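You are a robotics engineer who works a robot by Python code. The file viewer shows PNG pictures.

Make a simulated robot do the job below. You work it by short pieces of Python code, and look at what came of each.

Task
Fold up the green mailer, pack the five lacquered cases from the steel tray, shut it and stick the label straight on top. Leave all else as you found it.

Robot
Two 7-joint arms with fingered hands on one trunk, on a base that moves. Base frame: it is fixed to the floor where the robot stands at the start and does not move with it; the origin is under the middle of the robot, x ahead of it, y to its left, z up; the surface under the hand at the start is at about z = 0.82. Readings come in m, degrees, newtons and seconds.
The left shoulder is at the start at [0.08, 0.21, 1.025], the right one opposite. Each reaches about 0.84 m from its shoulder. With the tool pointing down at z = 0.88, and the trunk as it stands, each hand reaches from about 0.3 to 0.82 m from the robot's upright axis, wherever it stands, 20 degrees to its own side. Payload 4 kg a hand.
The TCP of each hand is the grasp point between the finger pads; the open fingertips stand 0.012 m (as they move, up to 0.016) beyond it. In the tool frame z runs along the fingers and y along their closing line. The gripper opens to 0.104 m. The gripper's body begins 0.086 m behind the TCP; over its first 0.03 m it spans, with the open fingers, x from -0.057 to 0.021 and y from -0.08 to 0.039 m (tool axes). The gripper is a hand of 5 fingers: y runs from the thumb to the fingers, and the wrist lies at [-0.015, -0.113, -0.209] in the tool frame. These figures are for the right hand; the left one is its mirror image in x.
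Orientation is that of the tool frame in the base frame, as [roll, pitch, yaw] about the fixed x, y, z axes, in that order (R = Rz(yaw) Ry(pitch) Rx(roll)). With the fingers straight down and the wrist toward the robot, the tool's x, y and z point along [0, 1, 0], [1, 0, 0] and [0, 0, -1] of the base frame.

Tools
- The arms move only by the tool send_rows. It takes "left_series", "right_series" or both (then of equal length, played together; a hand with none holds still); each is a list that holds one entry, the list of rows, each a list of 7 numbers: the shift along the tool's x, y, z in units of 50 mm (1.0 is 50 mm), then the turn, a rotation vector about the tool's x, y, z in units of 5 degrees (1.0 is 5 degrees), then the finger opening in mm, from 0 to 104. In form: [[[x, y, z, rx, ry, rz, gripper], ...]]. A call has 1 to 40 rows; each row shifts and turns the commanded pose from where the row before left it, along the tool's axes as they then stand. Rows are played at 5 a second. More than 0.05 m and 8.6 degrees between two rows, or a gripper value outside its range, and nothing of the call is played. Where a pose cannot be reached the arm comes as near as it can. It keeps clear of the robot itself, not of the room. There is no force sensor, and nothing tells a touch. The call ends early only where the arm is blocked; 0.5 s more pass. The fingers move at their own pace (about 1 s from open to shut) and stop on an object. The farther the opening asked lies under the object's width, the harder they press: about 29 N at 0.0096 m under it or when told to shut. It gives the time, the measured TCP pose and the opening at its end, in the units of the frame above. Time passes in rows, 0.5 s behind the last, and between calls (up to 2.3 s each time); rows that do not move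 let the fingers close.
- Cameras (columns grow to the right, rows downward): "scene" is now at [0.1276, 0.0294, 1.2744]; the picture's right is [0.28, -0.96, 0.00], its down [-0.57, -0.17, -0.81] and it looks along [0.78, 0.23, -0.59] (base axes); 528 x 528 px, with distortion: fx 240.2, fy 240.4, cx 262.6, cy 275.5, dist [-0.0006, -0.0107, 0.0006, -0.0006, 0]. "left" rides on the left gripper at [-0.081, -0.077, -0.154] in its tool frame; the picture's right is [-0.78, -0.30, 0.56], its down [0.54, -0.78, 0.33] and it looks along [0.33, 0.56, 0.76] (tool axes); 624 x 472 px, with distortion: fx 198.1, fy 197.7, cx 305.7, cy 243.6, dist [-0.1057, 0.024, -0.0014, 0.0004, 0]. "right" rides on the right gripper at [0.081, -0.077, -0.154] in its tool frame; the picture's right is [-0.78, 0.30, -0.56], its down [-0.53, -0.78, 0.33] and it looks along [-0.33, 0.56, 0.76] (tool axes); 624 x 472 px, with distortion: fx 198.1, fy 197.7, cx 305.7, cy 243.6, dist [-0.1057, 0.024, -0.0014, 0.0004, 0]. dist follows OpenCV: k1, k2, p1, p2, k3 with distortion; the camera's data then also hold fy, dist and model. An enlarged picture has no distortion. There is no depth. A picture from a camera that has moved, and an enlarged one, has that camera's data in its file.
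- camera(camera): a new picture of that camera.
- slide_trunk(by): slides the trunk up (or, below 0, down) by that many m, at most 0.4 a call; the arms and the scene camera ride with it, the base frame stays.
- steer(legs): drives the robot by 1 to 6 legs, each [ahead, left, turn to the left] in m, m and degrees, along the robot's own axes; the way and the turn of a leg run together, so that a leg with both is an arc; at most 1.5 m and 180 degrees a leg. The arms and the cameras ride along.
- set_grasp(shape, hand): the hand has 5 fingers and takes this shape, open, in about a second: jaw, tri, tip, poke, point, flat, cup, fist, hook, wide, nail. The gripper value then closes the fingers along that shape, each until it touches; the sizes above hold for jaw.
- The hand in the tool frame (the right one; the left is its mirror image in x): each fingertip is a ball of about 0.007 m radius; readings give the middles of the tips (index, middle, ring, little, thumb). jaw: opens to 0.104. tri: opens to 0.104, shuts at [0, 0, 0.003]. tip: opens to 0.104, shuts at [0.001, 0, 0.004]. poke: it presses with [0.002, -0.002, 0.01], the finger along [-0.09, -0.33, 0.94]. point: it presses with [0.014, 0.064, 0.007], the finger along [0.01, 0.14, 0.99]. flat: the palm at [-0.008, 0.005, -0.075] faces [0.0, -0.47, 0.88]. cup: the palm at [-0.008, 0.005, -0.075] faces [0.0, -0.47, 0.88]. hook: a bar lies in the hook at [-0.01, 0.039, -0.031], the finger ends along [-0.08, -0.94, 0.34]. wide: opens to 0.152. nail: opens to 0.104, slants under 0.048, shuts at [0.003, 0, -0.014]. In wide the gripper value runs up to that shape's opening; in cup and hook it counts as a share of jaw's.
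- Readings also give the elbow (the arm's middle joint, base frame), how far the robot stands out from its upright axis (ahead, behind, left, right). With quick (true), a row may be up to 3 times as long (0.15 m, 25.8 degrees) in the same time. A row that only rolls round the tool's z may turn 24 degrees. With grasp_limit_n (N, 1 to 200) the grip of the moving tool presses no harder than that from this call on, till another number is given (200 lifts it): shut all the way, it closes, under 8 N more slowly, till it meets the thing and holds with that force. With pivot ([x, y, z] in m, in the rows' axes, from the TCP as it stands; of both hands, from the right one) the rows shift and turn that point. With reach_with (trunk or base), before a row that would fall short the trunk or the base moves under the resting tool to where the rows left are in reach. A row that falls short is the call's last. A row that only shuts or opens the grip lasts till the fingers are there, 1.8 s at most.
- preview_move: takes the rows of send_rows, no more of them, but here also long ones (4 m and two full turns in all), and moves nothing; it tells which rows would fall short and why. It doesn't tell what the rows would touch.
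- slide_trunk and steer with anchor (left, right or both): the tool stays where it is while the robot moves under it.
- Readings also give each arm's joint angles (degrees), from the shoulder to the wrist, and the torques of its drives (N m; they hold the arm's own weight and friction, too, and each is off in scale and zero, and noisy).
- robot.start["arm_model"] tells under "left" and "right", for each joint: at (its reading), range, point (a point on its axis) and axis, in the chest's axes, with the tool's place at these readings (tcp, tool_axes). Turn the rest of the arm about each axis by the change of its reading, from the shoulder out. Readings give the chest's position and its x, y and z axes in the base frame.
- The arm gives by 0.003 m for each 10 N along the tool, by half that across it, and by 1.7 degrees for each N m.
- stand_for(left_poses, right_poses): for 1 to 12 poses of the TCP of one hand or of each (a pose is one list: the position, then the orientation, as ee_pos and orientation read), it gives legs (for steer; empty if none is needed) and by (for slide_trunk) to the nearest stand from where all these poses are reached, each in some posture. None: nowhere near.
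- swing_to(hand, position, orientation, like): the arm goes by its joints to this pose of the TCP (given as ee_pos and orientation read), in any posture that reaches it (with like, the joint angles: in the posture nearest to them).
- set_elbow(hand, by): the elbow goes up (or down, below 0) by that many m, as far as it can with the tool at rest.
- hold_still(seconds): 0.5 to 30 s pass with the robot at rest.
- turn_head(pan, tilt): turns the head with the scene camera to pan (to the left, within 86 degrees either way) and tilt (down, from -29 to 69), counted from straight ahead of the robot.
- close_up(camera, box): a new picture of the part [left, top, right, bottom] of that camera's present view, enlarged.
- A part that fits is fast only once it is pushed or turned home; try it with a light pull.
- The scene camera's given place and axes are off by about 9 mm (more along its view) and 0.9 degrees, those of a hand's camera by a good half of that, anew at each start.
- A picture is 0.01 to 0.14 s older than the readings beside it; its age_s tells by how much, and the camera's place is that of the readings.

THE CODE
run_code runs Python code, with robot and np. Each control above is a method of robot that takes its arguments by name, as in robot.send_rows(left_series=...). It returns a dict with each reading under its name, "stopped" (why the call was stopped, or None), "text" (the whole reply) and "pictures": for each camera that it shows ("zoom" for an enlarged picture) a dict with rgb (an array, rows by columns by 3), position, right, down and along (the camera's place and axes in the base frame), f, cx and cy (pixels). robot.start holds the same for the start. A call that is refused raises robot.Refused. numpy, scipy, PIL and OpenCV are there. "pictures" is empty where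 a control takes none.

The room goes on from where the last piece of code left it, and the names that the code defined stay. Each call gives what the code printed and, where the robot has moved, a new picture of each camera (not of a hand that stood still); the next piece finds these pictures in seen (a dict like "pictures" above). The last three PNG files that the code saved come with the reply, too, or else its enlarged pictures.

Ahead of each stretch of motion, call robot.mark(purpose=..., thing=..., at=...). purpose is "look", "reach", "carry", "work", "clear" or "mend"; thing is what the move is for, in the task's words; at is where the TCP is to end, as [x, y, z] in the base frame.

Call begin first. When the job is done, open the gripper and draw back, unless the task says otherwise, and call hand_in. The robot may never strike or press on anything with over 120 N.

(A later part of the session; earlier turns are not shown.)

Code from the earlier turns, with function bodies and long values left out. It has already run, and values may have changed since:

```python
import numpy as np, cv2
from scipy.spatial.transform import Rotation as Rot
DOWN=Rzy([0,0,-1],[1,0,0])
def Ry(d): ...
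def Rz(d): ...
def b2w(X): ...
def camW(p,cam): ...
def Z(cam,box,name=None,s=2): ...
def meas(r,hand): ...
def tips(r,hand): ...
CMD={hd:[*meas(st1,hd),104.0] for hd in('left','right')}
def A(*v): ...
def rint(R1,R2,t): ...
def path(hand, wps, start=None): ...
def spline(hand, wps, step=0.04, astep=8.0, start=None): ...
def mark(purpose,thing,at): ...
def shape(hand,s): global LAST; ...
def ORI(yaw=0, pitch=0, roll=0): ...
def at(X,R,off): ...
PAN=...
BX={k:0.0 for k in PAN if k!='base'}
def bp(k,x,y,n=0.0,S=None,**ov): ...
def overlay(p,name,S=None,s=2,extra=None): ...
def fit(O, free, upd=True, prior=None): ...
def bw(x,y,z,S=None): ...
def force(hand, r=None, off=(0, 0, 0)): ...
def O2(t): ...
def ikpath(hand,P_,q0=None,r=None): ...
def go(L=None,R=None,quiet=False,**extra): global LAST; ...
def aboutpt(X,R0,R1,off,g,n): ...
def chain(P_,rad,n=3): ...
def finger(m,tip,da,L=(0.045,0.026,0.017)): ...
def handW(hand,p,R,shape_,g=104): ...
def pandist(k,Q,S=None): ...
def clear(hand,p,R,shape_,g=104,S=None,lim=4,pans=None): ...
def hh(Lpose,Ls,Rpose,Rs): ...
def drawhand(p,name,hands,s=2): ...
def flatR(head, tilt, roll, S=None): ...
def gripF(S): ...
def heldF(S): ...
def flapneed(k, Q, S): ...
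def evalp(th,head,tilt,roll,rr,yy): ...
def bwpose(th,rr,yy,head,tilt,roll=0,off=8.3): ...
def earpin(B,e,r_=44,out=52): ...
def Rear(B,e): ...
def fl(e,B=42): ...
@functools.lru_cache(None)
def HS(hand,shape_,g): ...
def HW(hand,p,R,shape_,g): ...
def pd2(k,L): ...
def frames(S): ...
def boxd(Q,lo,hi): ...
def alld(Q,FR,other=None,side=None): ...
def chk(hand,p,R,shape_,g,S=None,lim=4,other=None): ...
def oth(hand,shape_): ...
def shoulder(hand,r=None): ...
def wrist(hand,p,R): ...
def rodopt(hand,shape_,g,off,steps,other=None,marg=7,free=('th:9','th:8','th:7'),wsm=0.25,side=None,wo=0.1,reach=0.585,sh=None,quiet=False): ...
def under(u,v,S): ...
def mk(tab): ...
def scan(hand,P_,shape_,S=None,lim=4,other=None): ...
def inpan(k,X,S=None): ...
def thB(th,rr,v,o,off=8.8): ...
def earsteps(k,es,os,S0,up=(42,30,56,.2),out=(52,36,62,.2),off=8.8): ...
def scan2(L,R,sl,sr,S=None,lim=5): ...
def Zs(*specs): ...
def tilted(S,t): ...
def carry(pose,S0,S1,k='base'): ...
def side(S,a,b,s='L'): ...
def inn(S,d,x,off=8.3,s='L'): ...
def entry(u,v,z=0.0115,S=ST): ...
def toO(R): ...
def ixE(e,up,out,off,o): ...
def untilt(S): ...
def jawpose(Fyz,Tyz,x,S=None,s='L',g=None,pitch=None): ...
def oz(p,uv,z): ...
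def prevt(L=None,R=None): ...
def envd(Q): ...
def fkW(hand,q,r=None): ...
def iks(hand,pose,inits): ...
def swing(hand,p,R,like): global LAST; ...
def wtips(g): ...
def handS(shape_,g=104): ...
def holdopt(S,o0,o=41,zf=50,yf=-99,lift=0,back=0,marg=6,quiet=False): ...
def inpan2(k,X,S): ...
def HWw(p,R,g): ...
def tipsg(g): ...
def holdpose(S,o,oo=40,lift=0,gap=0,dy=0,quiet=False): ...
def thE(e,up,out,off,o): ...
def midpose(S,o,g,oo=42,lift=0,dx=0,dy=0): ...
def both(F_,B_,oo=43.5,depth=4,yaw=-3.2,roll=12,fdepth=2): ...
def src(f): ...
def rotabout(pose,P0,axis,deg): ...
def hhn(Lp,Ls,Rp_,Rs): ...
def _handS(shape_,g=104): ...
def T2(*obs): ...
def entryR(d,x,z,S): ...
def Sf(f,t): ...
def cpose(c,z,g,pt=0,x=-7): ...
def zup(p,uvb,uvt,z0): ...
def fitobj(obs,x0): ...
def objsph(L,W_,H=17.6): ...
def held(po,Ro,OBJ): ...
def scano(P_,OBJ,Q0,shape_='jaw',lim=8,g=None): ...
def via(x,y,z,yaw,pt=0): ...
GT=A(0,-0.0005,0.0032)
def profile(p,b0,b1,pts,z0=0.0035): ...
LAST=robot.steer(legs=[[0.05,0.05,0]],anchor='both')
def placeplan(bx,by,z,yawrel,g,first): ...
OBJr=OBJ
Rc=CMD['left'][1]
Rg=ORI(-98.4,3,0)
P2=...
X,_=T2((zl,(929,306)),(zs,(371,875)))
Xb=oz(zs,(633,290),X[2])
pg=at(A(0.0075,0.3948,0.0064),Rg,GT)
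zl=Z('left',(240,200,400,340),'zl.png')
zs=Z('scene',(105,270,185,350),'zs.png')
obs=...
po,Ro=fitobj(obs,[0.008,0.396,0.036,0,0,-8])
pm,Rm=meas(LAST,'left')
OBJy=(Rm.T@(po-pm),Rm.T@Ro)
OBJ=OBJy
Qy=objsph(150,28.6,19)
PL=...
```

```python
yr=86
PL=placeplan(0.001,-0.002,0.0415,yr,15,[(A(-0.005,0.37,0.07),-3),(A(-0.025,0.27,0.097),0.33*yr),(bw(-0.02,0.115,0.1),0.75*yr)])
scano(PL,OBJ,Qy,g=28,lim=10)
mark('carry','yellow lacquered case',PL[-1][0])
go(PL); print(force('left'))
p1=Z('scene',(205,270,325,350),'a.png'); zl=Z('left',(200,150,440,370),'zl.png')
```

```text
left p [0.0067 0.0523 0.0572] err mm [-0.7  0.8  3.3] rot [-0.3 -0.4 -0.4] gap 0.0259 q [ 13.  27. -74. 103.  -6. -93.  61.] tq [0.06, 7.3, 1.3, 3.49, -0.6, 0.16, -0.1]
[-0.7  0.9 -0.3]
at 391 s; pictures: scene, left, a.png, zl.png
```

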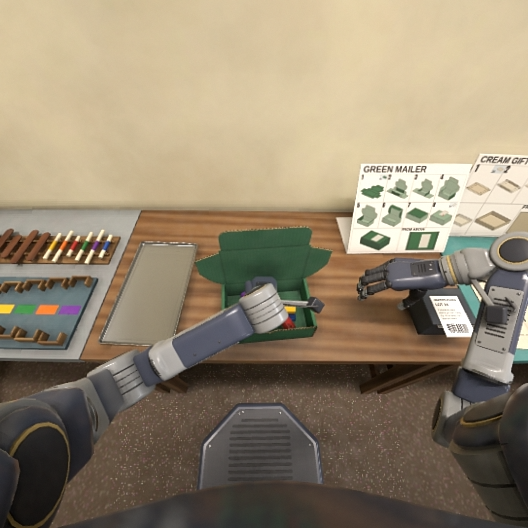

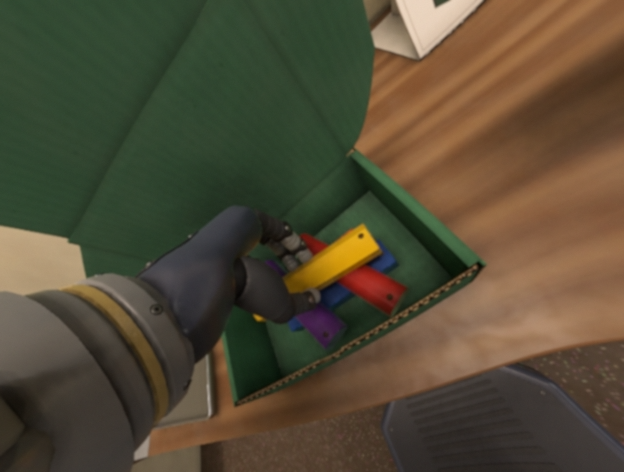

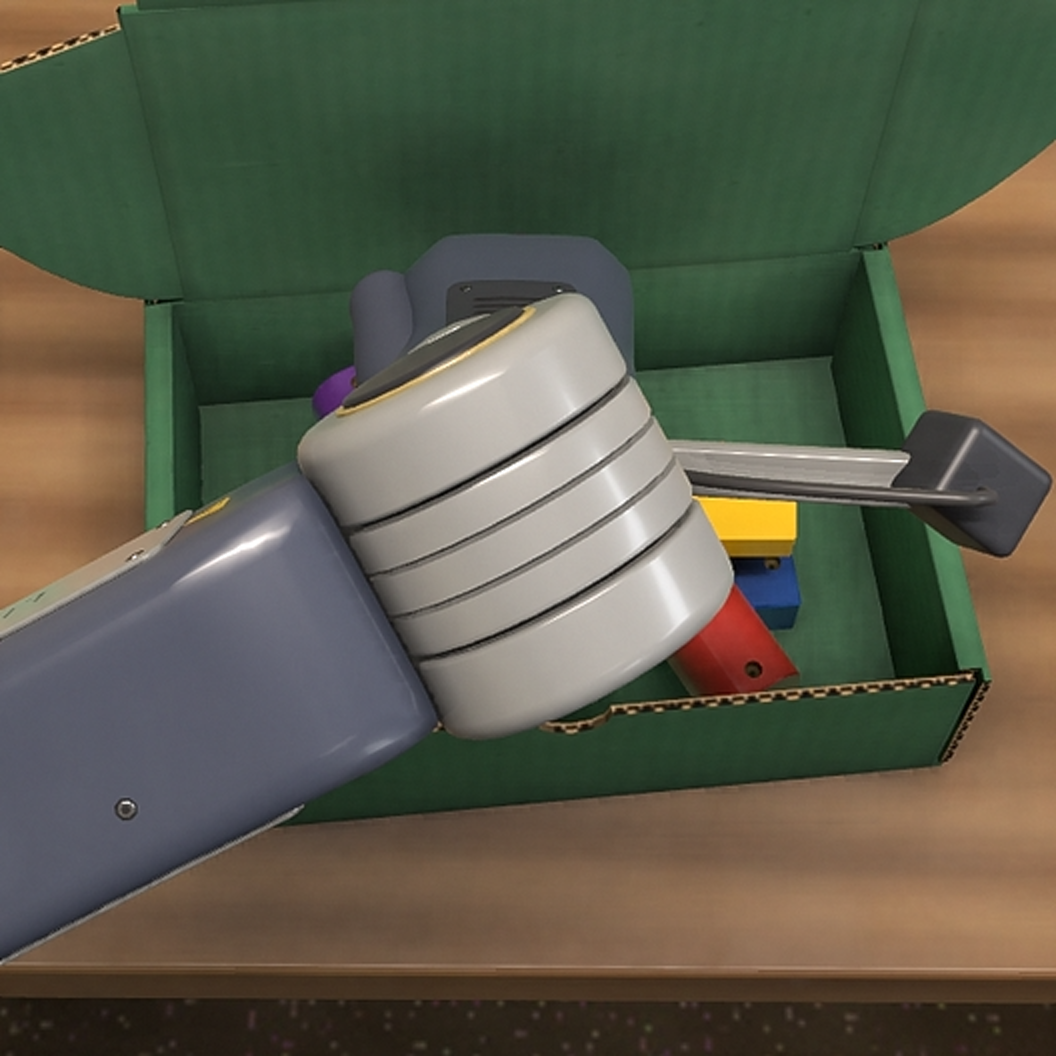

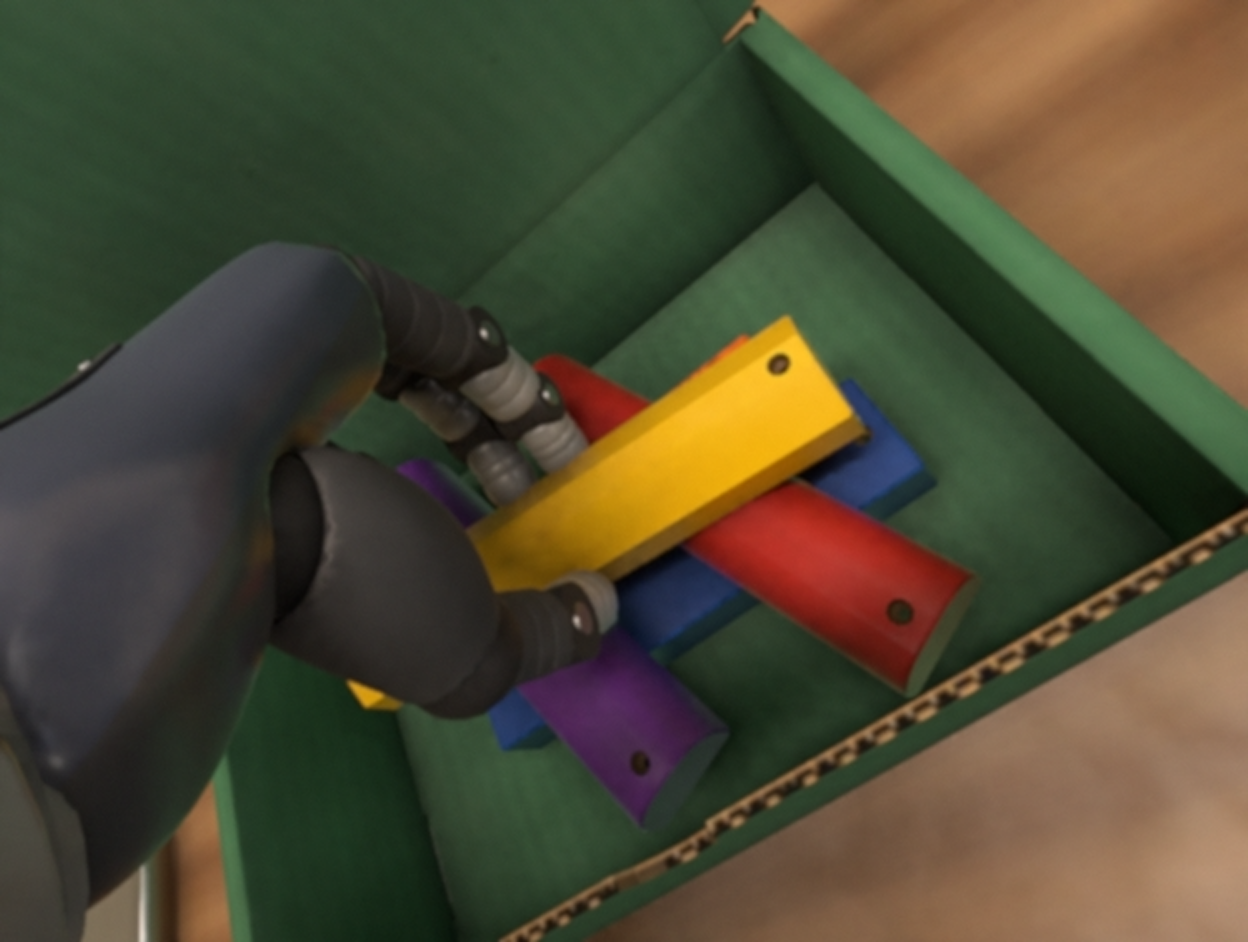

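```python
print(T2((zl,(900,612)),(p1,(753,668))), T2((zl,(855,413)),(p1,(796,527))), T2((zl,(868,432)),(p1,(792,555))), T2((zl,(924,466)),(p1,(800,600))))
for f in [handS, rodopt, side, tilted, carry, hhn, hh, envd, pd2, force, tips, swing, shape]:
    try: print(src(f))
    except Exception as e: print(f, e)
print(PAN)
```

```text
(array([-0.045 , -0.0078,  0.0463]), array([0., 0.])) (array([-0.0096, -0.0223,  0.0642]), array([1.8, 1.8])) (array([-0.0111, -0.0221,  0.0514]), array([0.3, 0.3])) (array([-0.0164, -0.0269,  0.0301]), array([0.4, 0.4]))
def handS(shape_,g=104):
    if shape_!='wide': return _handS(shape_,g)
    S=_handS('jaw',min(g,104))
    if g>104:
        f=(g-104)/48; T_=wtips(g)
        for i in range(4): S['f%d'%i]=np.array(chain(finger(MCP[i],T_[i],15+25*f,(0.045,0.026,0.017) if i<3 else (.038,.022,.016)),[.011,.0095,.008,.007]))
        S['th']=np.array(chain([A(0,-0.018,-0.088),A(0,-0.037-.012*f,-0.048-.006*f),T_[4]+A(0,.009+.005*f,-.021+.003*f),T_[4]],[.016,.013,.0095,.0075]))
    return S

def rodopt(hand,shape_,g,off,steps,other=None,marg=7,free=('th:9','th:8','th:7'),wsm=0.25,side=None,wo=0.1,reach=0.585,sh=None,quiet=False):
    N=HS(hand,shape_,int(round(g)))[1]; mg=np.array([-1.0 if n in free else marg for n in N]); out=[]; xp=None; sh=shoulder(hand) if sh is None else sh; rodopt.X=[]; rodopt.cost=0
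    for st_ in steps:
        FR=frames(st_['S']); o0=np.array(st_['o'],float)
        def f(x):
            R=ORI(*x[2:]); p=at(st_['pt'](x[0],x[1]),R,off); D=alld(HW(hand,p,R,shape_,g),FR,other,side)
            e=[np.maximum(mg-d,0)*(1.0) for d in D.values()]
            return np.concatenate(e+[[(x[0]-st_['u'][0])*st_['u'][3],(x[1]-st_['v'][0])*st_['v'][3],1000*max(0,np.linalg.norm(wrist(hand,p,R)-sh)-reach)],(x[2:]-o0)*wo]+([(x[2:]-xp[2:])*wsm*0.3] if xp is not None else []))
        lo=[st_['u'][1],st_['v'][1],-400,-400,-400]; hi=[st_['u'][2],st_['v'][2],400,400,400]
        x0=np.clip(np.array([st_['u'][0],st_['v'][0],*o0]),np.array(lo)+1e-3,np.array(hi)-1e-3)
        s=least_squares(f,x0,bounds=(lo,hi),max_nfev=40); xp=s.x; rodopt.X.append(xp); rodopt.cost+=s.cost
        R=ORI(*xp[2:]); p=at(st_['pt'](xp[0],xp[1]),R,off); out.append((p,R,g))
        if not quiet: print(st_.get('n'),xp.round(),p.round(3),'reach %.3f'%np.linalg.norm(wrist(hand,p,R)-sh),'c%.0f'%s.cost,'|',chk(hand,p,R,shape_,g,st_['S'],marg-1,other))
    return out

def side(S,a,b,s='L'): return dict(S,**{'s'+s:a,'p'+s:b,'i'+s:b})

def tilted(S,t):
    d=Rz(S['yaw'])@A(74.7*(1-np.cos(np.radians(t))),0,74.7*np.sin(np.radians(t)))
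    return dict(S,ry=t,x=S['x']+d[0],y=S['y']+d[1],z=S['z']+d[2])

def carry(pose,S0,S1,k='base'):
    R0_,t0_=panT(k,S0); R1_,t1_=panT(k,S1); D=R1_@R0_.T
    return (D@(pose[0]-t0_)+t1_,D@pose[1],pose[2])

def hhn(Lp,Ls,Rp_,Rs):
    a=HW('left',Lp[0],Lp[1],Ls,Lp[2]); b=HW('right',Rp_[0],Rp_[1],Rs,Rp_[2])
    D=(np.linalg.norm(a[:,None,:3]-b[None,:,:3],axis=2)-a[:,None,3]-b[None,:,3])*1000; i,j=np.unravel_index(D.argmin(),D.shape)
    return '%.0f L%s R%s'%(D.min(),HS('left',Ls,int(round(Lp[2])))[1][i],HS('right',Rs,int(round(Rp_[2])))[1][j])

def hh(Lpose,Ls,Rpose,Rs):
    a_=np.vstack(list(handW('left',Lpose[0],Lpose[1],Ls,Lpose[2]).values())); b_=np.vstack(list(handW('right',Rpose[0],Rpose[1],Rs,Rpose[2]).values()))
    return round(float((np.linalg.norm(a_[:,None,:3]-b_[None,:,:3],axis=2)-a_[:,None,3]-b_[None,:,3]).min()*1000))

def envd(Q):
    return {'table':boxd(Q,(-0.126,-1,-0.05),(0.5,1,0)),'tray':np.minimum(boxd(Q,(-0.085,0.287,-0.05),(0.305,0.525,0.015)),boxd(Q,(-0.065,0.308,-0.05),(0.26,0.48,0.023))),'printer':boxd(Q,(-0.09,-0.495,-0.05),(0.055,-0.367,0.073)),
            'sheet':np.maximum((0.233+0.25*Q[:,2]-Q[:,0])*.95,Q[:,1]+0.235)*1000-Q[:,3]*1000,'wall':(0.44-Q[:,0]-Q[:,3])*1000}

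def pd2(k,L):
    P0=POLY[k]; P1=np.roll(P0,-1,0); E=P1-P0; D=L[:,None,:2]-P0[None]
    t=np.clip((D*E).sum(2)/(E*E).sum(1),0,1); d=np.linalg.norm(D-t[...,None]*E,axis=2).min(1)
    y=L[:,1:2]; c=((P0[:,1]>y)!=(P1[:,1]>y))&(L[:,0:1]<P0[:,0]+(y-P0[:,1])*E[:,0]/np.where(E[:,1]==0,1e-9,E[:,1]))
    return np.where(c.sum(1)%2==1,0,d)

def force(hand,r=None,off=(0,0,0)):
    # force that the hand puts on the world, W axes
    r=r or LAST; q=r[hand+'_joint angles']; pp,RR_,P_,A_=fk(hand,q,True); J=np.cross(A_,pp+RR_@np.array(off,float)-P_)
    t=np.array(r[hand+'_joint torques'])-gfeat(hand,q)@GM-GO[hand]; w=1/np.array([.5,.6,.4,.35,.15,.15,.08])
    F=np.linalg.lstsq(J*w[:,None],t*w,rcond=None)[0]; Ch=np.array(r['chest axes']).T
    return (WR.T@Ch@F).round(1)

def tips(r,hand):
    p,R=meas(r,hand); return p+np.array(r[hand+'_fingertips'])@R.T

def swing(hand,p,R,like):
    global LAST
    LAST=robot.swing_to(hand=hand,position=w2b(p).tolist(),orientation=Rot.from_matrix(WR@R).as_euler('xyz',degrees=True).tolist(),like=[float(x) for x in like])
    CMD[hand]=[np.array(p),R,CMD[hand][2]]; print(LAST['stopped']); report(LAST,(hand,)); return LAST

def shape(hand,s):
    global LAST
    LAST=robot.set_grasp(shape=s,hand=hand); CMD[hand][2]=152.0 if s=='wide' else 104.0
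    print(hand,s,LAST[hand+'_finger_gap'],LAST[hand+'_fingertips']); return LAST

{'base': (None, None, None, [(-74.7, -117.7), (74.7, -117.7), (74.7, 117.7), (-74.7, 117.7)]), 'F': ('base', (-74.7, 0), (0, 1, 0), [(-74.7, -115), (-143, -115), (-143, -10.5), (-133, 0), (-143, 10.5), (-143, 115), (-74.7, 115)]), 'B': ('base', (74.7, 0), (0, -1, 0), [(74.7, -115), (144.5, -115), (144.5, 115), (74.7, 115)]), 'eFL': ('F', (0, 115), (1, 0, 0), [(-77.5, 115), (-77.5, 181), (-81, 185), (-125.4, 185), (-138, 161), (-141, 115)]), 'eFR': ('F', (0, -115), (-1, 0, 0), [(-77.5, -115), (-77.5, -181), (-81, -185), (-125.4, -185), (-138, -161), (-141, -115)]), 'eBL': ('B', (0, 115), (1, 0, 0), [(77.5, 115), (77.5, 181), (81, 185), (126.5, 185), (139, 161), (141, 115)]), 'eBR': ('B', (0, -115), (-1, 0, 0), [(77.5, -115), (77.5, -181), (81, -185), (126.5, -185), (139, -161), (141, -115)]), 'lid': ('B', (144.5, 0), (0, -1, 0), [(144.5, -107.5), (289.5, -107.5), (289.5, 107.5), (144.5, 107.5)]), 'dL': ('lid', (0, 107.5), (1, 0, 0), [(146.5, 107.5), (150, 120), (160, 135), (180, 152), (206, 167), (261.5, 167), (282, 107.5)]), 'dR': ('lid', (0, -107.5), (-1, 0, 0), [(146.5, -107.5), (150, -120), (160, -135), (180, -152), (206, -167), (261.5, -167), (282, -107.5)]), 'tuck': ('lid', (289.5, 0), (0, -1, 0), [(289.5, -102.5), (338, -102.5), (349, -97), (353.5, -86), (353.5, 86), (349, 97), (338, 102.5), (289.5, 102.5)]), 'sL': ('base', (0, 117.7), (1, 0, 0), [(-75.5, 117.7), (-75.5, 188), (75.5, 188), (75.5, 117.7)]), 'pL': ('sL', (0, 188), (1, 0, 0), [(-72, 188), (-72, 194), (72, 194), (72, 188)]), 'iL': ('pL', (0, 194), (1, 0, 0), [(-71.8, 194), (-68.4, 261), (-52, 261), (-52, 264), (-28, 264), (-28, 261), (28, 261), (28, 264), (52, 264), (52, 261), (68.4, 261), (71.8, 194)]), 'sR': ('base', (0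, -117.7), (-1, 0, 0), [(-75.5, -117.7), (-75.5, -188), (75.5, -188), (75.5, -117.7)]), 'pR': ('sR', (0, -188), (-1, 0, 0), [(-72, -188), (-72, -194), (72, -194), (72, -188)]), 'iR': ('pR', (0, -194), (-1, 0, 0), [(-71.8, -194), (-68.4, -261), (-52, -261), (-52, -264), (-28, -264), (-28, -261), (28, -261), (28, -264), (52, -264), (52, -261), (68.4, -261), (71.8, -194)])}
at 391 s; pictures: none, as the robot has not moved
```

```python
def SS(**k): return dict(BX,**k)
def tuckpose(beta,phi,d,pitch,yb,roll,g,off=GT):
    R=Rz(BX['yaw'])@Ry(-pitch)@DOWN@Ry(roll)
    return (at(bp('tuck',289.5+d,yb,0,S=SS(lid=phi,tuck=beta)),R,off),R,g)
print(robot.start['arm_model']['left'].keys() if isinstance(robot.start['arm_model']['left'],dict) else None)
am=robot.start['arm_model']['left']
print([j['range'] for j in am['joints']] if 'joints' in am else am)
pm,Rm=meas(LAST,'left'); Rc=CMD['left'][1]
def plan0(yb,roll,p0=40,p1=72,d=47):
    s0=tuckpose(0,1,d,p0,yb,roll,46)
    PL=[(pm,Rc,39)]*2
    PL+=spline('left',[(pm+A(0,0,0.014),Rc,39),(pm+A(-0.012,0.002,0.07),rint(Rc,s0[1],0.15),40),(A(0.0,s0[0][1]*0.8+0.01,0.24),rint(Rc,s0[1],0.8),46),(s0[0]-0.042*s0[1][:,2],s0[1],46),s0],step=0.035,astep=6,start=PL[-1])
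    n0=len(PL); SSs=[SS()]*n0
    for b,pt,g in[(0,p0,30),(0,p0,18),(2,p0,11),(9,p0,6),(17,p0,2),(25,p0+1,0),(33,p0+3,0),(41,p0+7,0),(49,p0+12,0),(57,p0+17,0),(65,p0+21,0),(73,p0+25,0),(81,p0+29,0),(88,p1,0)]:
        PL.append(tuckpose(b,2,d,pt,yb,roll,g)); SSs.append(SS(lid=2,tuck=b))
    return PL,SSs,n0
for yb,roll in[(0,0),(40,0),(0,20),(0,-20),(-40,0)]:
    PL,SSs,n0=plan0(yb,roll); K=ikpath('left',PL)
    print(yb,roll,len(PL),prevt(PL),K[n0-1],K[-1],wrist('left',*PL[n0-1][:2]).round(3),wrist('left',*PL[-1][:2]).round(3))
PL,SSs,n0=plan0(0,0); scan2(PL,None,'jaw','jaw',S=lambda i:SSs[i],lim=6)
```

```text
dict_keys(['at', 'range', 'point', 'axis', 'slides', 'tcp', 'tool_axes'])
{'at': [55.43, 76.55, -29.24, 97.47, 58.88, -115.42, 13.63], 'range': [[-107.0, 107.0], [-66.0, 124.0], [-147.0, 147.0], [2.0, 147.0], [-164.0, 164.0], [-115.0, 115.0], [-172.0, 172.0]], 'point': [[0.0769, 0.2084, 0.0706], [0.0771, 0.2085, 0.0006], [0.1268, 0.2806, -0.0201], [0.2325, 0.4511, -0.0853], [0.2623, 0.4149, 0.0008], [0.3518, 0.3712, 0.1788], [0.3942, 0.3713, 0.1231]], 'axis': [[-0.0029, -0.0014, 1.0], [0.8235, -0.5674, 0.0016], [-0.5525, -0.8012, 0.2299], [0.6555, -0.588, -0.474], [-0.4387, 0.2144, -0.8727], [-0.1875, -0.9716, -0.1444], [-0.6055, -0.0014, 0.7959]], 'slides': [False, False, False, False, False, False, False], 'tcp': [0.4663, 0.3566, -0.0299], 'tool_axes': [[0.0, 1.0, 0.0018], [1.0, 0.0, 0.0046], [0.0046, 0.0018, -1.0]]}
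0 0 26 every row is in reach (array([-49.,  19.,  -3., 114., -56., -77.,  40.]), np.float64(0.0), np.float64(0.0)) (array([ -45.,   -4.,  -17.,   99., -110.,  -67.,   93.]), np.float64(0.0), np.float64(0.0)) [-0.147  0.056  0.354] [-0.209  0.051  0.175]
40 0 26 every row is in reach (array([-38.,  14.,  -9., 121., -52., -76.,  37.]), np.float64(0.0), np.float64(0.0)) (array([ -46.,  -12.,  -11.,  105., -112.,  -62.,   96.]), np.float64(0.0), np.float64(0.0)) [-0.15   0.096  0.354] [-0.212  0.091  0.175]
0 20 27 every row is in reach (array([-66.,  29.,  11.,  99., -78., -84.,  35.]), np.float64(0.0), np.float64(0.0)) (array([ -56.,   10.,  -14.,   85., -107.,  -89.,   79.]), np.float64(0.0), np.float64(0.0)) [-0.136 -0.017  0.348] [-0.196 -0.022  0.173]
0 -20 27 every row is in reach (array([-10.,  10., -32., 123., -33., -61.,  45.]), np.float64(0.0), np.float64(0.0)) (array([ -47.,  -15.,   -3.,  107., -120.,  -42.,  118.]), np.float64(0.0), np.float64(0.0)) [-0.141  0.128  0.34 ] [-0.198  0.124  0.17 ]
-40 0 26 every row is in reach (array([-55.,  24.,  -0., 106., -60., -78.,  43.]), np.float64(0.0), np.float64(0.0)) (array([ -46.,    4.,  -21.,   93., -107.,  -72.,   90.]), np.float64(0.0), np.float64(0.0)) [-0.144  0.016  0.354] [-0.206  0.011  0.175]
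12 L [0.071 0.058 0.266] f3:9-tuck 6 | R [-0.03 -0.21  0.15]  | hh 157
13 L [0.071 0.058 0.266] f3:9-tuck 0 | R [-0.03 -0.21  0.15]  | hh 157
14 L [0.069 0.058 0.266] f3:9-tuck -2 | R [-0.03 -0.21  0.15]  | hh 158
15 L [0.064 0.057 0.266] f3:9-tuck -3 | R [-0.03 -0.21  0.15]  | hh 159
16 L [0.057 0.057 0.264] f3:9-tuck -3 | R [-0.03 -0.21  0.15]  | hh 160
17 L [0.051 0.056 0.261] f3:9-tuck -2 | R [-0.03 -0.21  0.15]  | hh 159
18 L [0.046 0.056 0.258] th:9-tuck -1 | R [-0.03 -0.21  0.15]  | hh 158
19 L [0.04  0.055 0.253] th:9-tuck -1 | R [-0.03 -0.21  0.15]  | hh 154
20 L [0.036 0.055 0.248] th:9-tuck -1 | R [-0.03 -0.21  0.15]  | hh 149
21 L [0.032 0.055 0.243] th:9-tuck -1 | R [-0.03 -0.21  0.15]  | hh 145
22 L [0.029 0.055 0.237] th:9-tuck -1 | R [-0.03 -0.21  0.15]  | hh 141
23 L [0.027 0.054 0.23 ] th:7-tuck -2 | R [-0.03 -0.21  0.15]  | hh 139
24 L [0.025 0.054 0.224] th:7-tuck -3 | R [-0.03 -0.21  0.15]  | hh 137
25 L [0.025 0.054 0.218] th:7-tuck -4 | R [-0.03 -0.21  0.15]  | hh 137
at 391 s; pictures: scene
```

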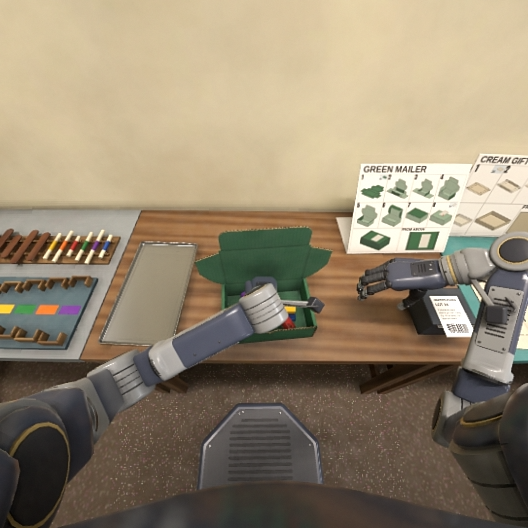

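```python
PL,SSs,n0=plan0(0,8,p0=40,p1=76,d=50)
PA=PL[:n0]; scan2(PA,None,'jaw','jaw',lim=8); print(prevt(PA))
mark('clear','yellow lacquered case',PA[4][0])
mark('reach','tuck flap of the green mailer',PA[-1][0])
go(PA); print(LAST['left_fingertips'],b2w(np.array(LAST['left_elbow'])).round(3) if 'left_elbow' in LAST else list(LAST.keys()))
zl=Z('left',(200,150,440,370),'zl.png'); zs=Z('scene',(190,200,340,350),'zs.png')
```

```text
every row is in reach
left p [0.0712 0.0616 0.2723] err mm [-3.2  3.9  2.8] rot [-0.3  0.2 -0.3] gap 0.0453 q [-18.  31. -47. 110. -51. -98.  46.] tq [-0.35, 8.58, 0.24, 2.78, -1.14, 0.67, 0.0]
[[-0.0093, 0.0296, 0.0041], [0.0088, 0.0305, 0.0038], [0.0243, -0.0069, -0.0549], [0.0359, -0.0082, -0.0614], [-0.0007, -0.031, 0.0032]] [-0.182  0.255  0.161]
at 394 s; pictures: scene, left, zl.png, zs.png
```

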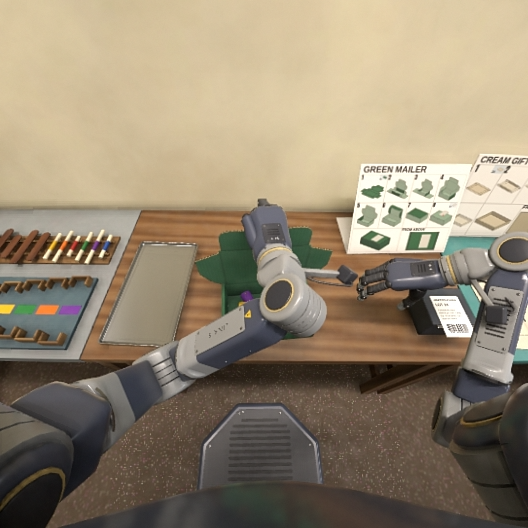

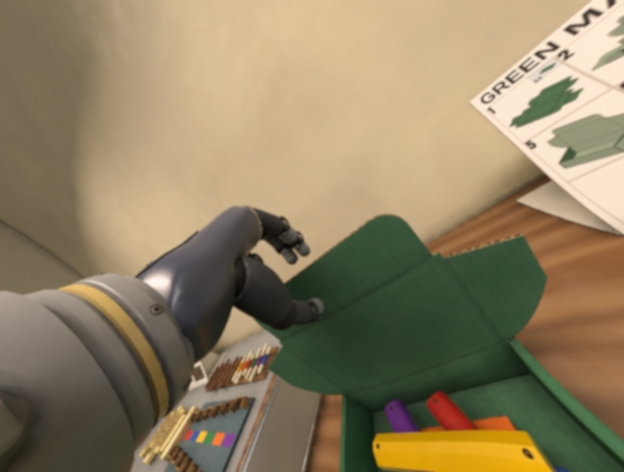

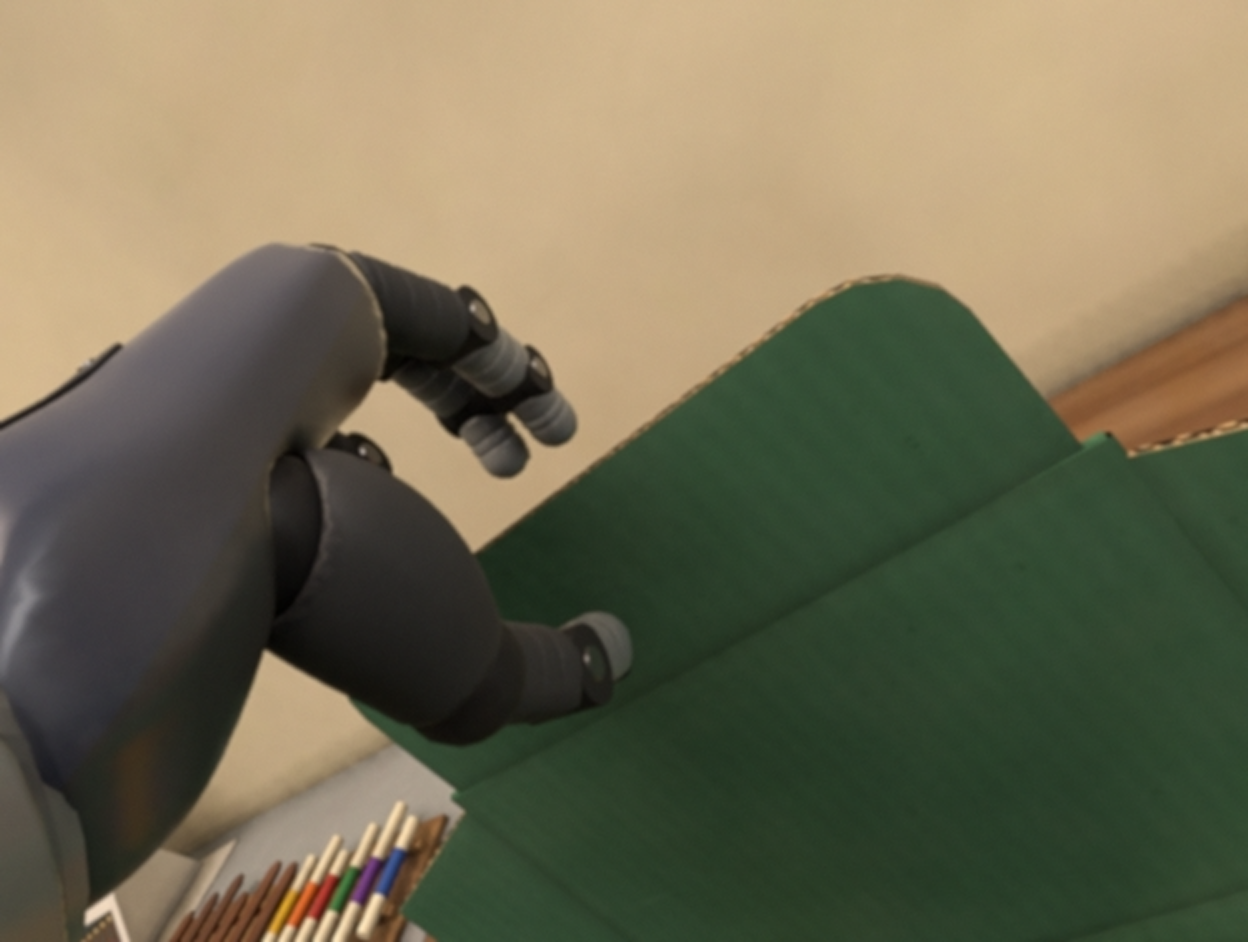

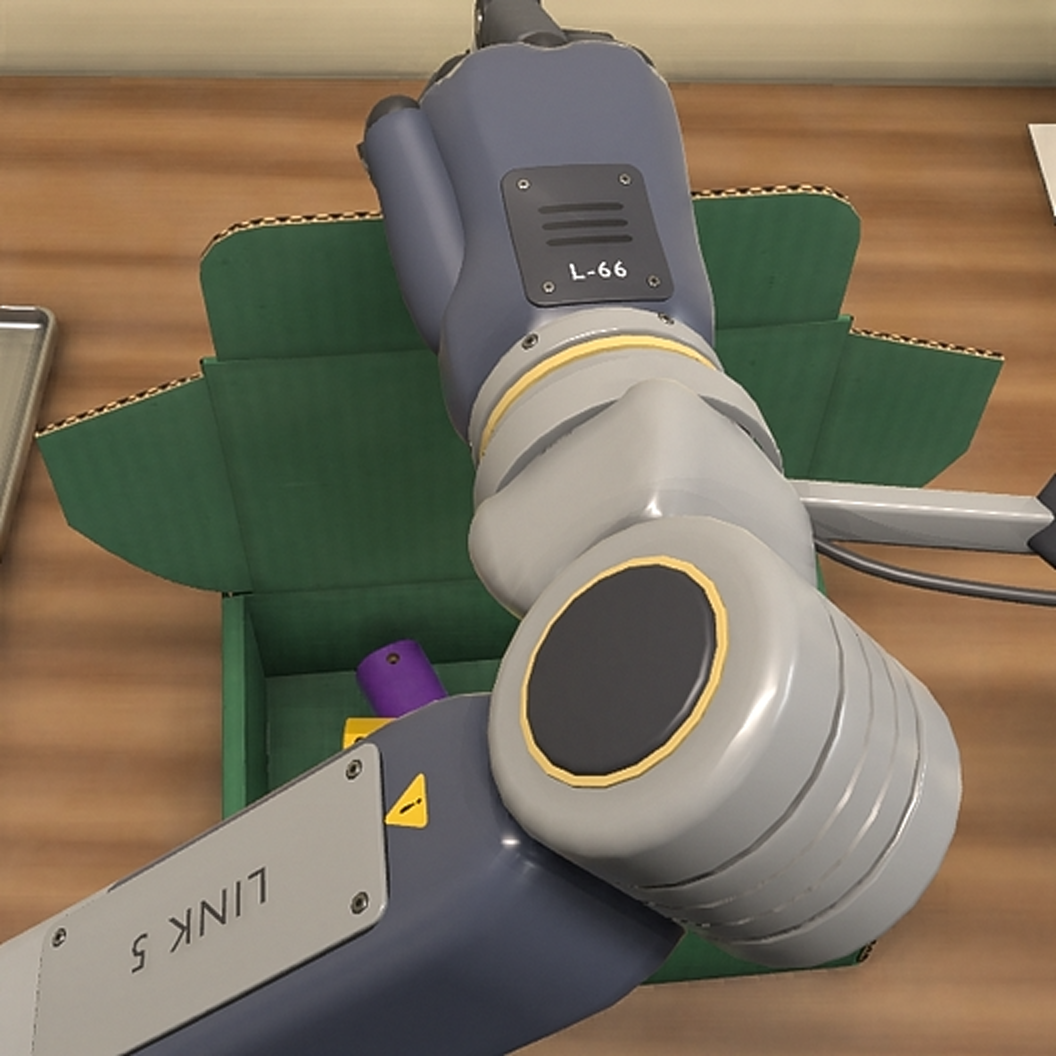

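```python
O=[(zs,(202,360),'lid',(289.5,107.5)),(zs,(851,317),'lid',(289.5,-107.5)),(zs,(37,437),'dL',(261.5,167)),(zs,(1002,358),'dR',(261.5,-167)),(zs,(73,530),'dL',(206,167)),(zs,(975,440),'dR',(206,-167)),(zs,(252,592),'B',(144.5,107.5,1.25)),(zs,(300,217),'tuck',(353.5,50),(353.5,0)),(zs,(760,190),'tuck',(353.5,-50),(353.5,0)),
   (zl,(1108,434),'lid',(289.5,-107.5)),(zl,(453,796),'lid',(289.5,107.5)),(zl,(700,385),'tuck',(353.5,-30),(353.5,0)),(zl,(500,535),'tuck',(353.5,30),(353.5,0))]
fit(O,['lid','tuck','dL','dR'],upd=False)
for t in tips(LAST,'left')[[0,1,4]]: print(inpan('tuck',t)-A(289.5,0,0))
print(LAST['chest position'],shoulder('left'),force('left'))
pl=camW(seen['left'],'left') if 'left' in seen else None
overlay(zl,'ov.png')
```

```text
{'lid': 1.2, 'tuck': 1.3, 'dL': 6.1, 'dR': -2.1} res mm [0.4 1.2 0.7 2.1 1.3 4.  0.4 0.3 0.1 2.6 1.1 0.3 0.5]
[ 69.4  -5.  -24.2]
[ 72.1  12.9 -23.3]
[34.3  3.5 25.3]
[0.4464, 0.4705, 1.2449] [-0.3228  0.2805  0.4255] [-2.2  0.1 -0.7]
at 394 s; pictures: ov.png
```

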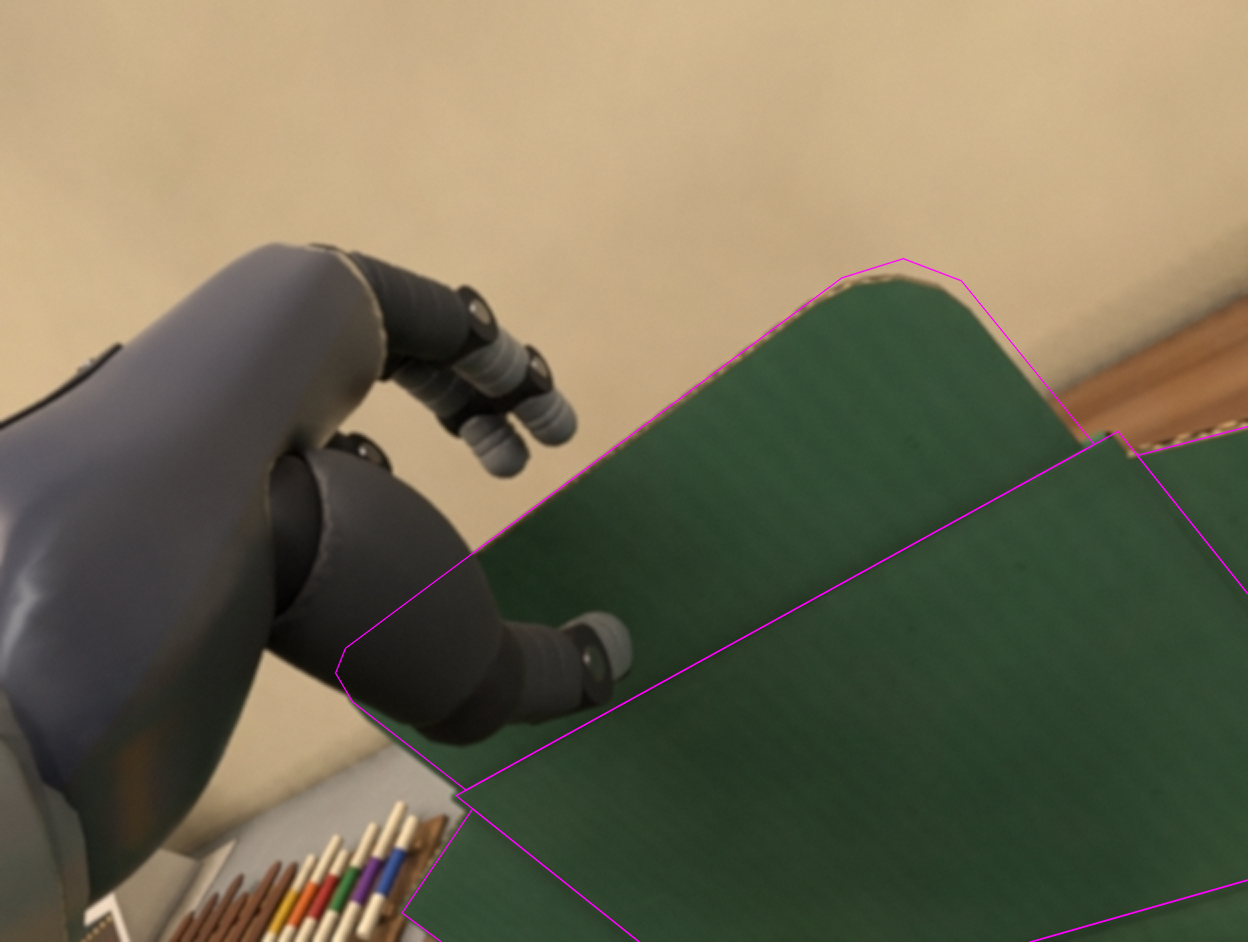

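```python
PF=[tuckpose(b,ph,d,pt,0,8,g) for b,ph,d,pt,g in[(0,1,47,40,32),(0,1,45,40,20),(2,1.5,45,40,12),(9,2,45,40,7),(17,2,45.5,40,3),(25,2,46,41,0),(33,2,46.5,43,0),(41,2,47,47,0)]]
print(prevt(PF))
mark('work','tuck flap of the green mailer',tuckpose(88,2,49,76,0,8,0)[0])
go(PF,grasp_limit_n=15); print(force('left'),LAST['left_fingertips'])
zl=Z('left',(200,150,560,440),'zl.png'); zs=Z('scene',(190,200,340,350),'zs.png')
overlay(zl,'ov.png',S=SS(lid=2,tuck=41))
```

```text
every row is in reach
left p [0.0384 0.0573 0.2557] err mm [-2.1  2.3  2.2] rot [-0.3 -0.1 -0.1] gap 0.0055 q [-17.  22. -54. 111. -66. -94.  53.] tq [-0.18, 7.26, 0.25, 2.17, -0.92, 0.54, -0.1]
[-0.  -0.1 -2.8] [[-0.0084, 0.005, 0.004], [0.0098, 0.0085, 0.0026], [0.0251, -0.0073, -0.0593], [0.0358, -0.0082, -0.0645], [-0.0003, -0.0076, 0.0021]]
at 396 s; pictures: scene, left, zl.png, zs.png, ov.png
```

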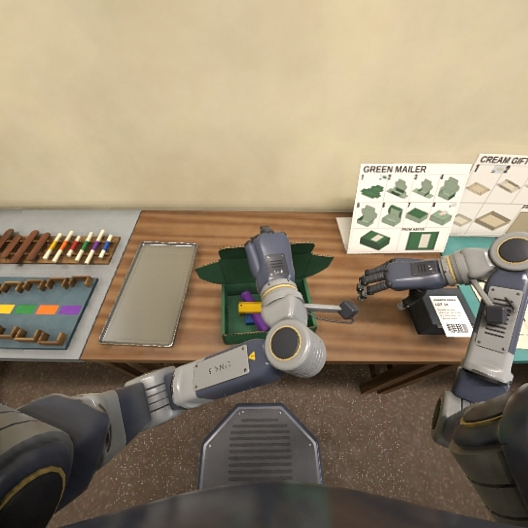

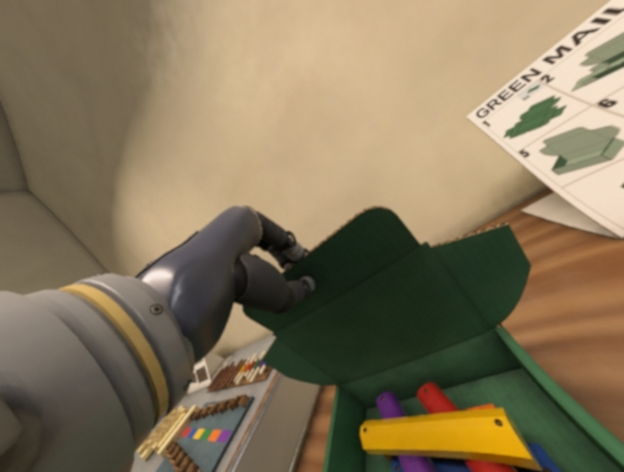

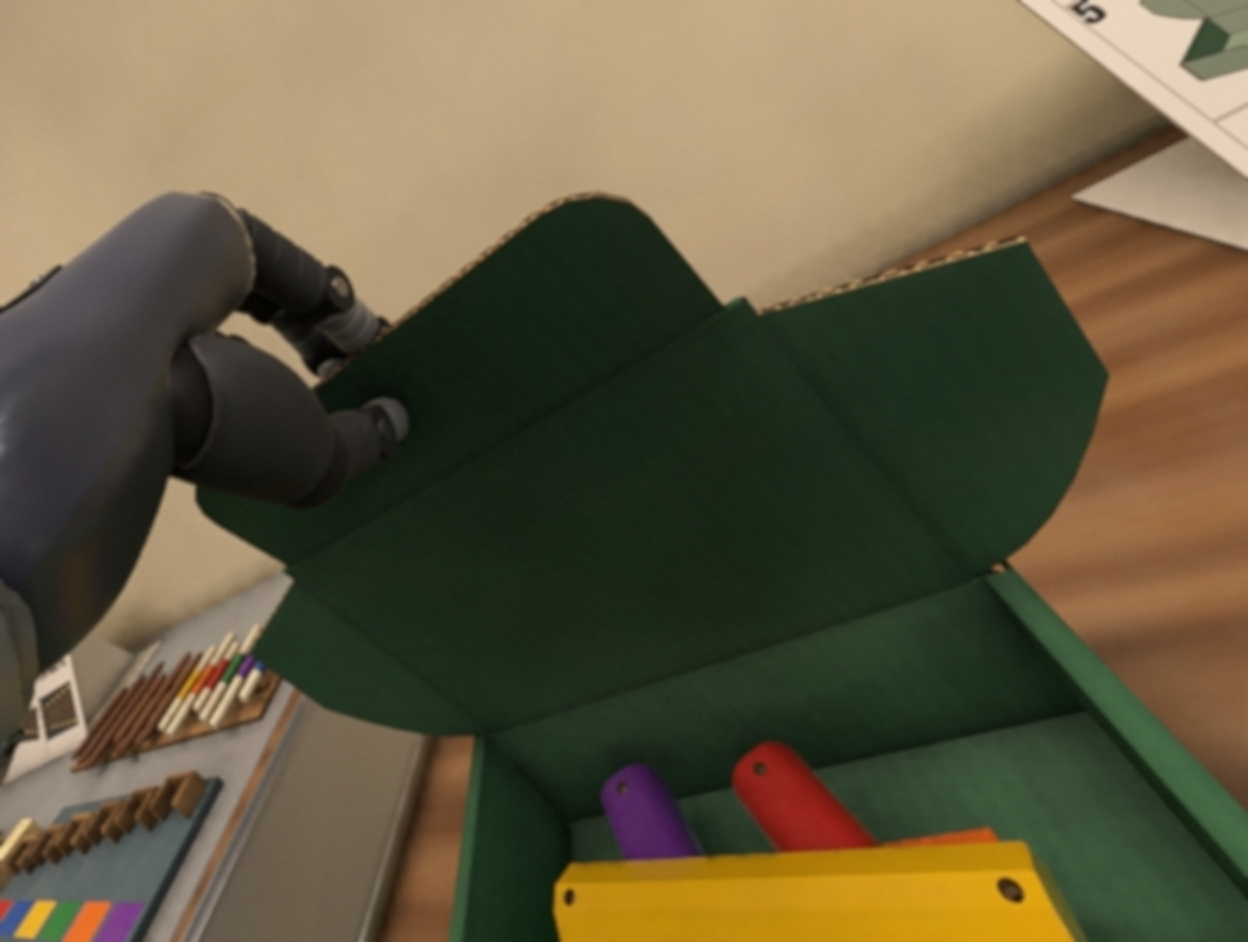

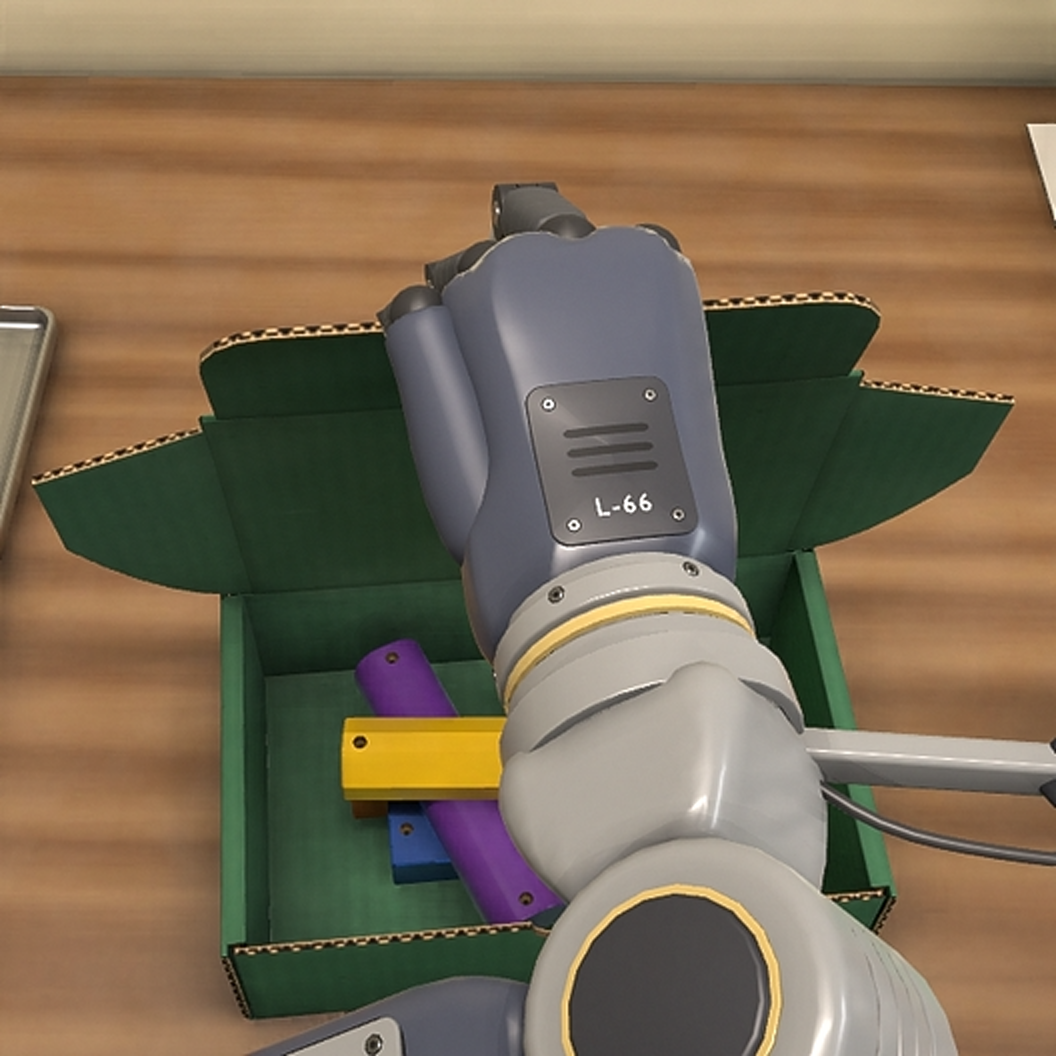

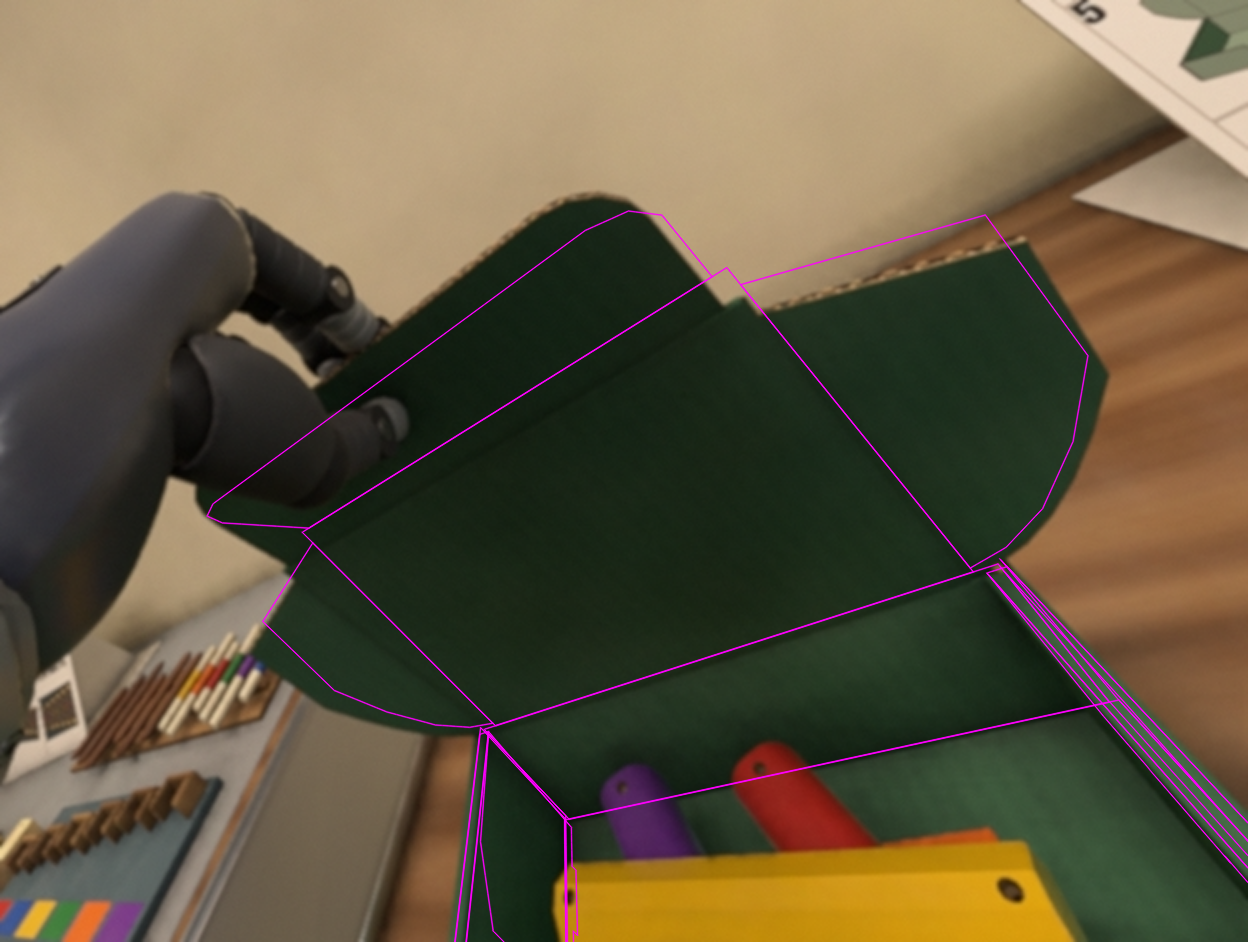

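```python
O=[(zs,(202,417),'lid',(289.5,107.5)),(zs,(862,372),'lid',(289.5,-107.5)),(zs,(33,484),'dL',(261.5,167)),(zs,(1013,401),'dR',(261.5,-167)),(zs,(66,549),'dL',(206,167)),(zs,(976,469),'dR',(206,-167)),(zs,(252,592),'B',(144.5,107.5,1.25)),(zs,(300,331),'tuck',(353.5,50),(353.5,0)),(zs,(760,300),'tuck',(353.5,-50),(353.5,0)),
   (zl,(745,297),'lid',(289.5,-107.5)),(zl,(285,571),'lid',(289.5,107.5)),(zl,(480,255),'tuck',(353.5,-30),(353.5,0)),(zl,(1025,238),'dR',(261.5,-167))]
fit(O,['lid','tuck','dL','dR'],upd=True)
for t in tips(LAST,'left')[[0,1,4]]: print(inpan('tuck',t)-A(289.5,0,0))
print(chk('left',*meas(LAST,'left'),'jaw',2,lim=6))
print(LAST['text'][:1500])
zz=Z('left',(260,210,350,310),'zl.png')
```

```text
{'lid': 10.3, 'tuck': 7.0, 'dL': 4.5, 'dR': -1.5} res mm [0.7 1.6 0.2 1.7 0.8 1.7 0.3 0.1 0.3 2.2 1.7 0.5 3.1]
[42.  -5.8 -5. ]
[47.1 12.1 -6.1]
[38.4  2.   7.5]
f3:9-tuck -7
time: 395.8
left_ee_pos: [0.8511, 0.2985, 1.0757]
left_orientation: [132.7, -5.1, 79.2]
left_finger_gap: 0.0055
left_shape: tri
left_fingertips: [[-0.0084, 0.005, 0.004], [0.0098, 0.0085, 0.0026], [0.0251, -0.0073, -0.0593], [0.0358, -0.0082, -0.0645], [-0.0003, -0.0076, 0.0021]]
left_joint angles: [-16.9, 21.5, -54.5, 110.7, -65.6, -94.4, 53.4]
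left_joint torques: [-0.18, 7.26, 0.25, 2.17, -0.92, 0.54, -0.1]
left_elbow: [0.685, 0.5895, 0.9615]
right_ee_pos: [0.6909, 0.0729, 0.9698]
right_orientation: [171.9, 0.0, 144.0]
right_finger_gap: 0.0809
right_shape: jaw
right_fingertips: [[0.0058, 0.0471, 0.0049], [-0.0113, 0.0475, 0.0032], [-0.0268, 0.0468, -0.0003], [-0.0419, 0.0443, -0.0145], [0.0002, -0.0497, 0.0036]]
right_joint angles: [68.7, 32.1, -40.7, 99.8, 75.6, -115.3, -68.0]
right_joint torques: [0.58, 10.5, 3.59, 4.03, 0.82, 0.3, 0.0]
right_elbow: [0.4298, 0.0986, 0.9829]
left joints allow a turn about the tool's z of: [260.0, -150.0]
trunk travel left (down, up): [-0.62, 0.22]
robot x, y, heading: [0.4448, 0.4733, -21.5]
stands out: [0.464, 0.27, 0.289, 0.476]
chest position: [0.4457, 0.4701, 1.2449]
chest axes: [[0.9313, -0.3643, -0.0017], [0.3643, 0.9313, 0.0011], [0.0011, -0.0016, 1.0]]
head pan, tilt: [0.0, 55.0]
at 396 s; pictures: zl.png
```

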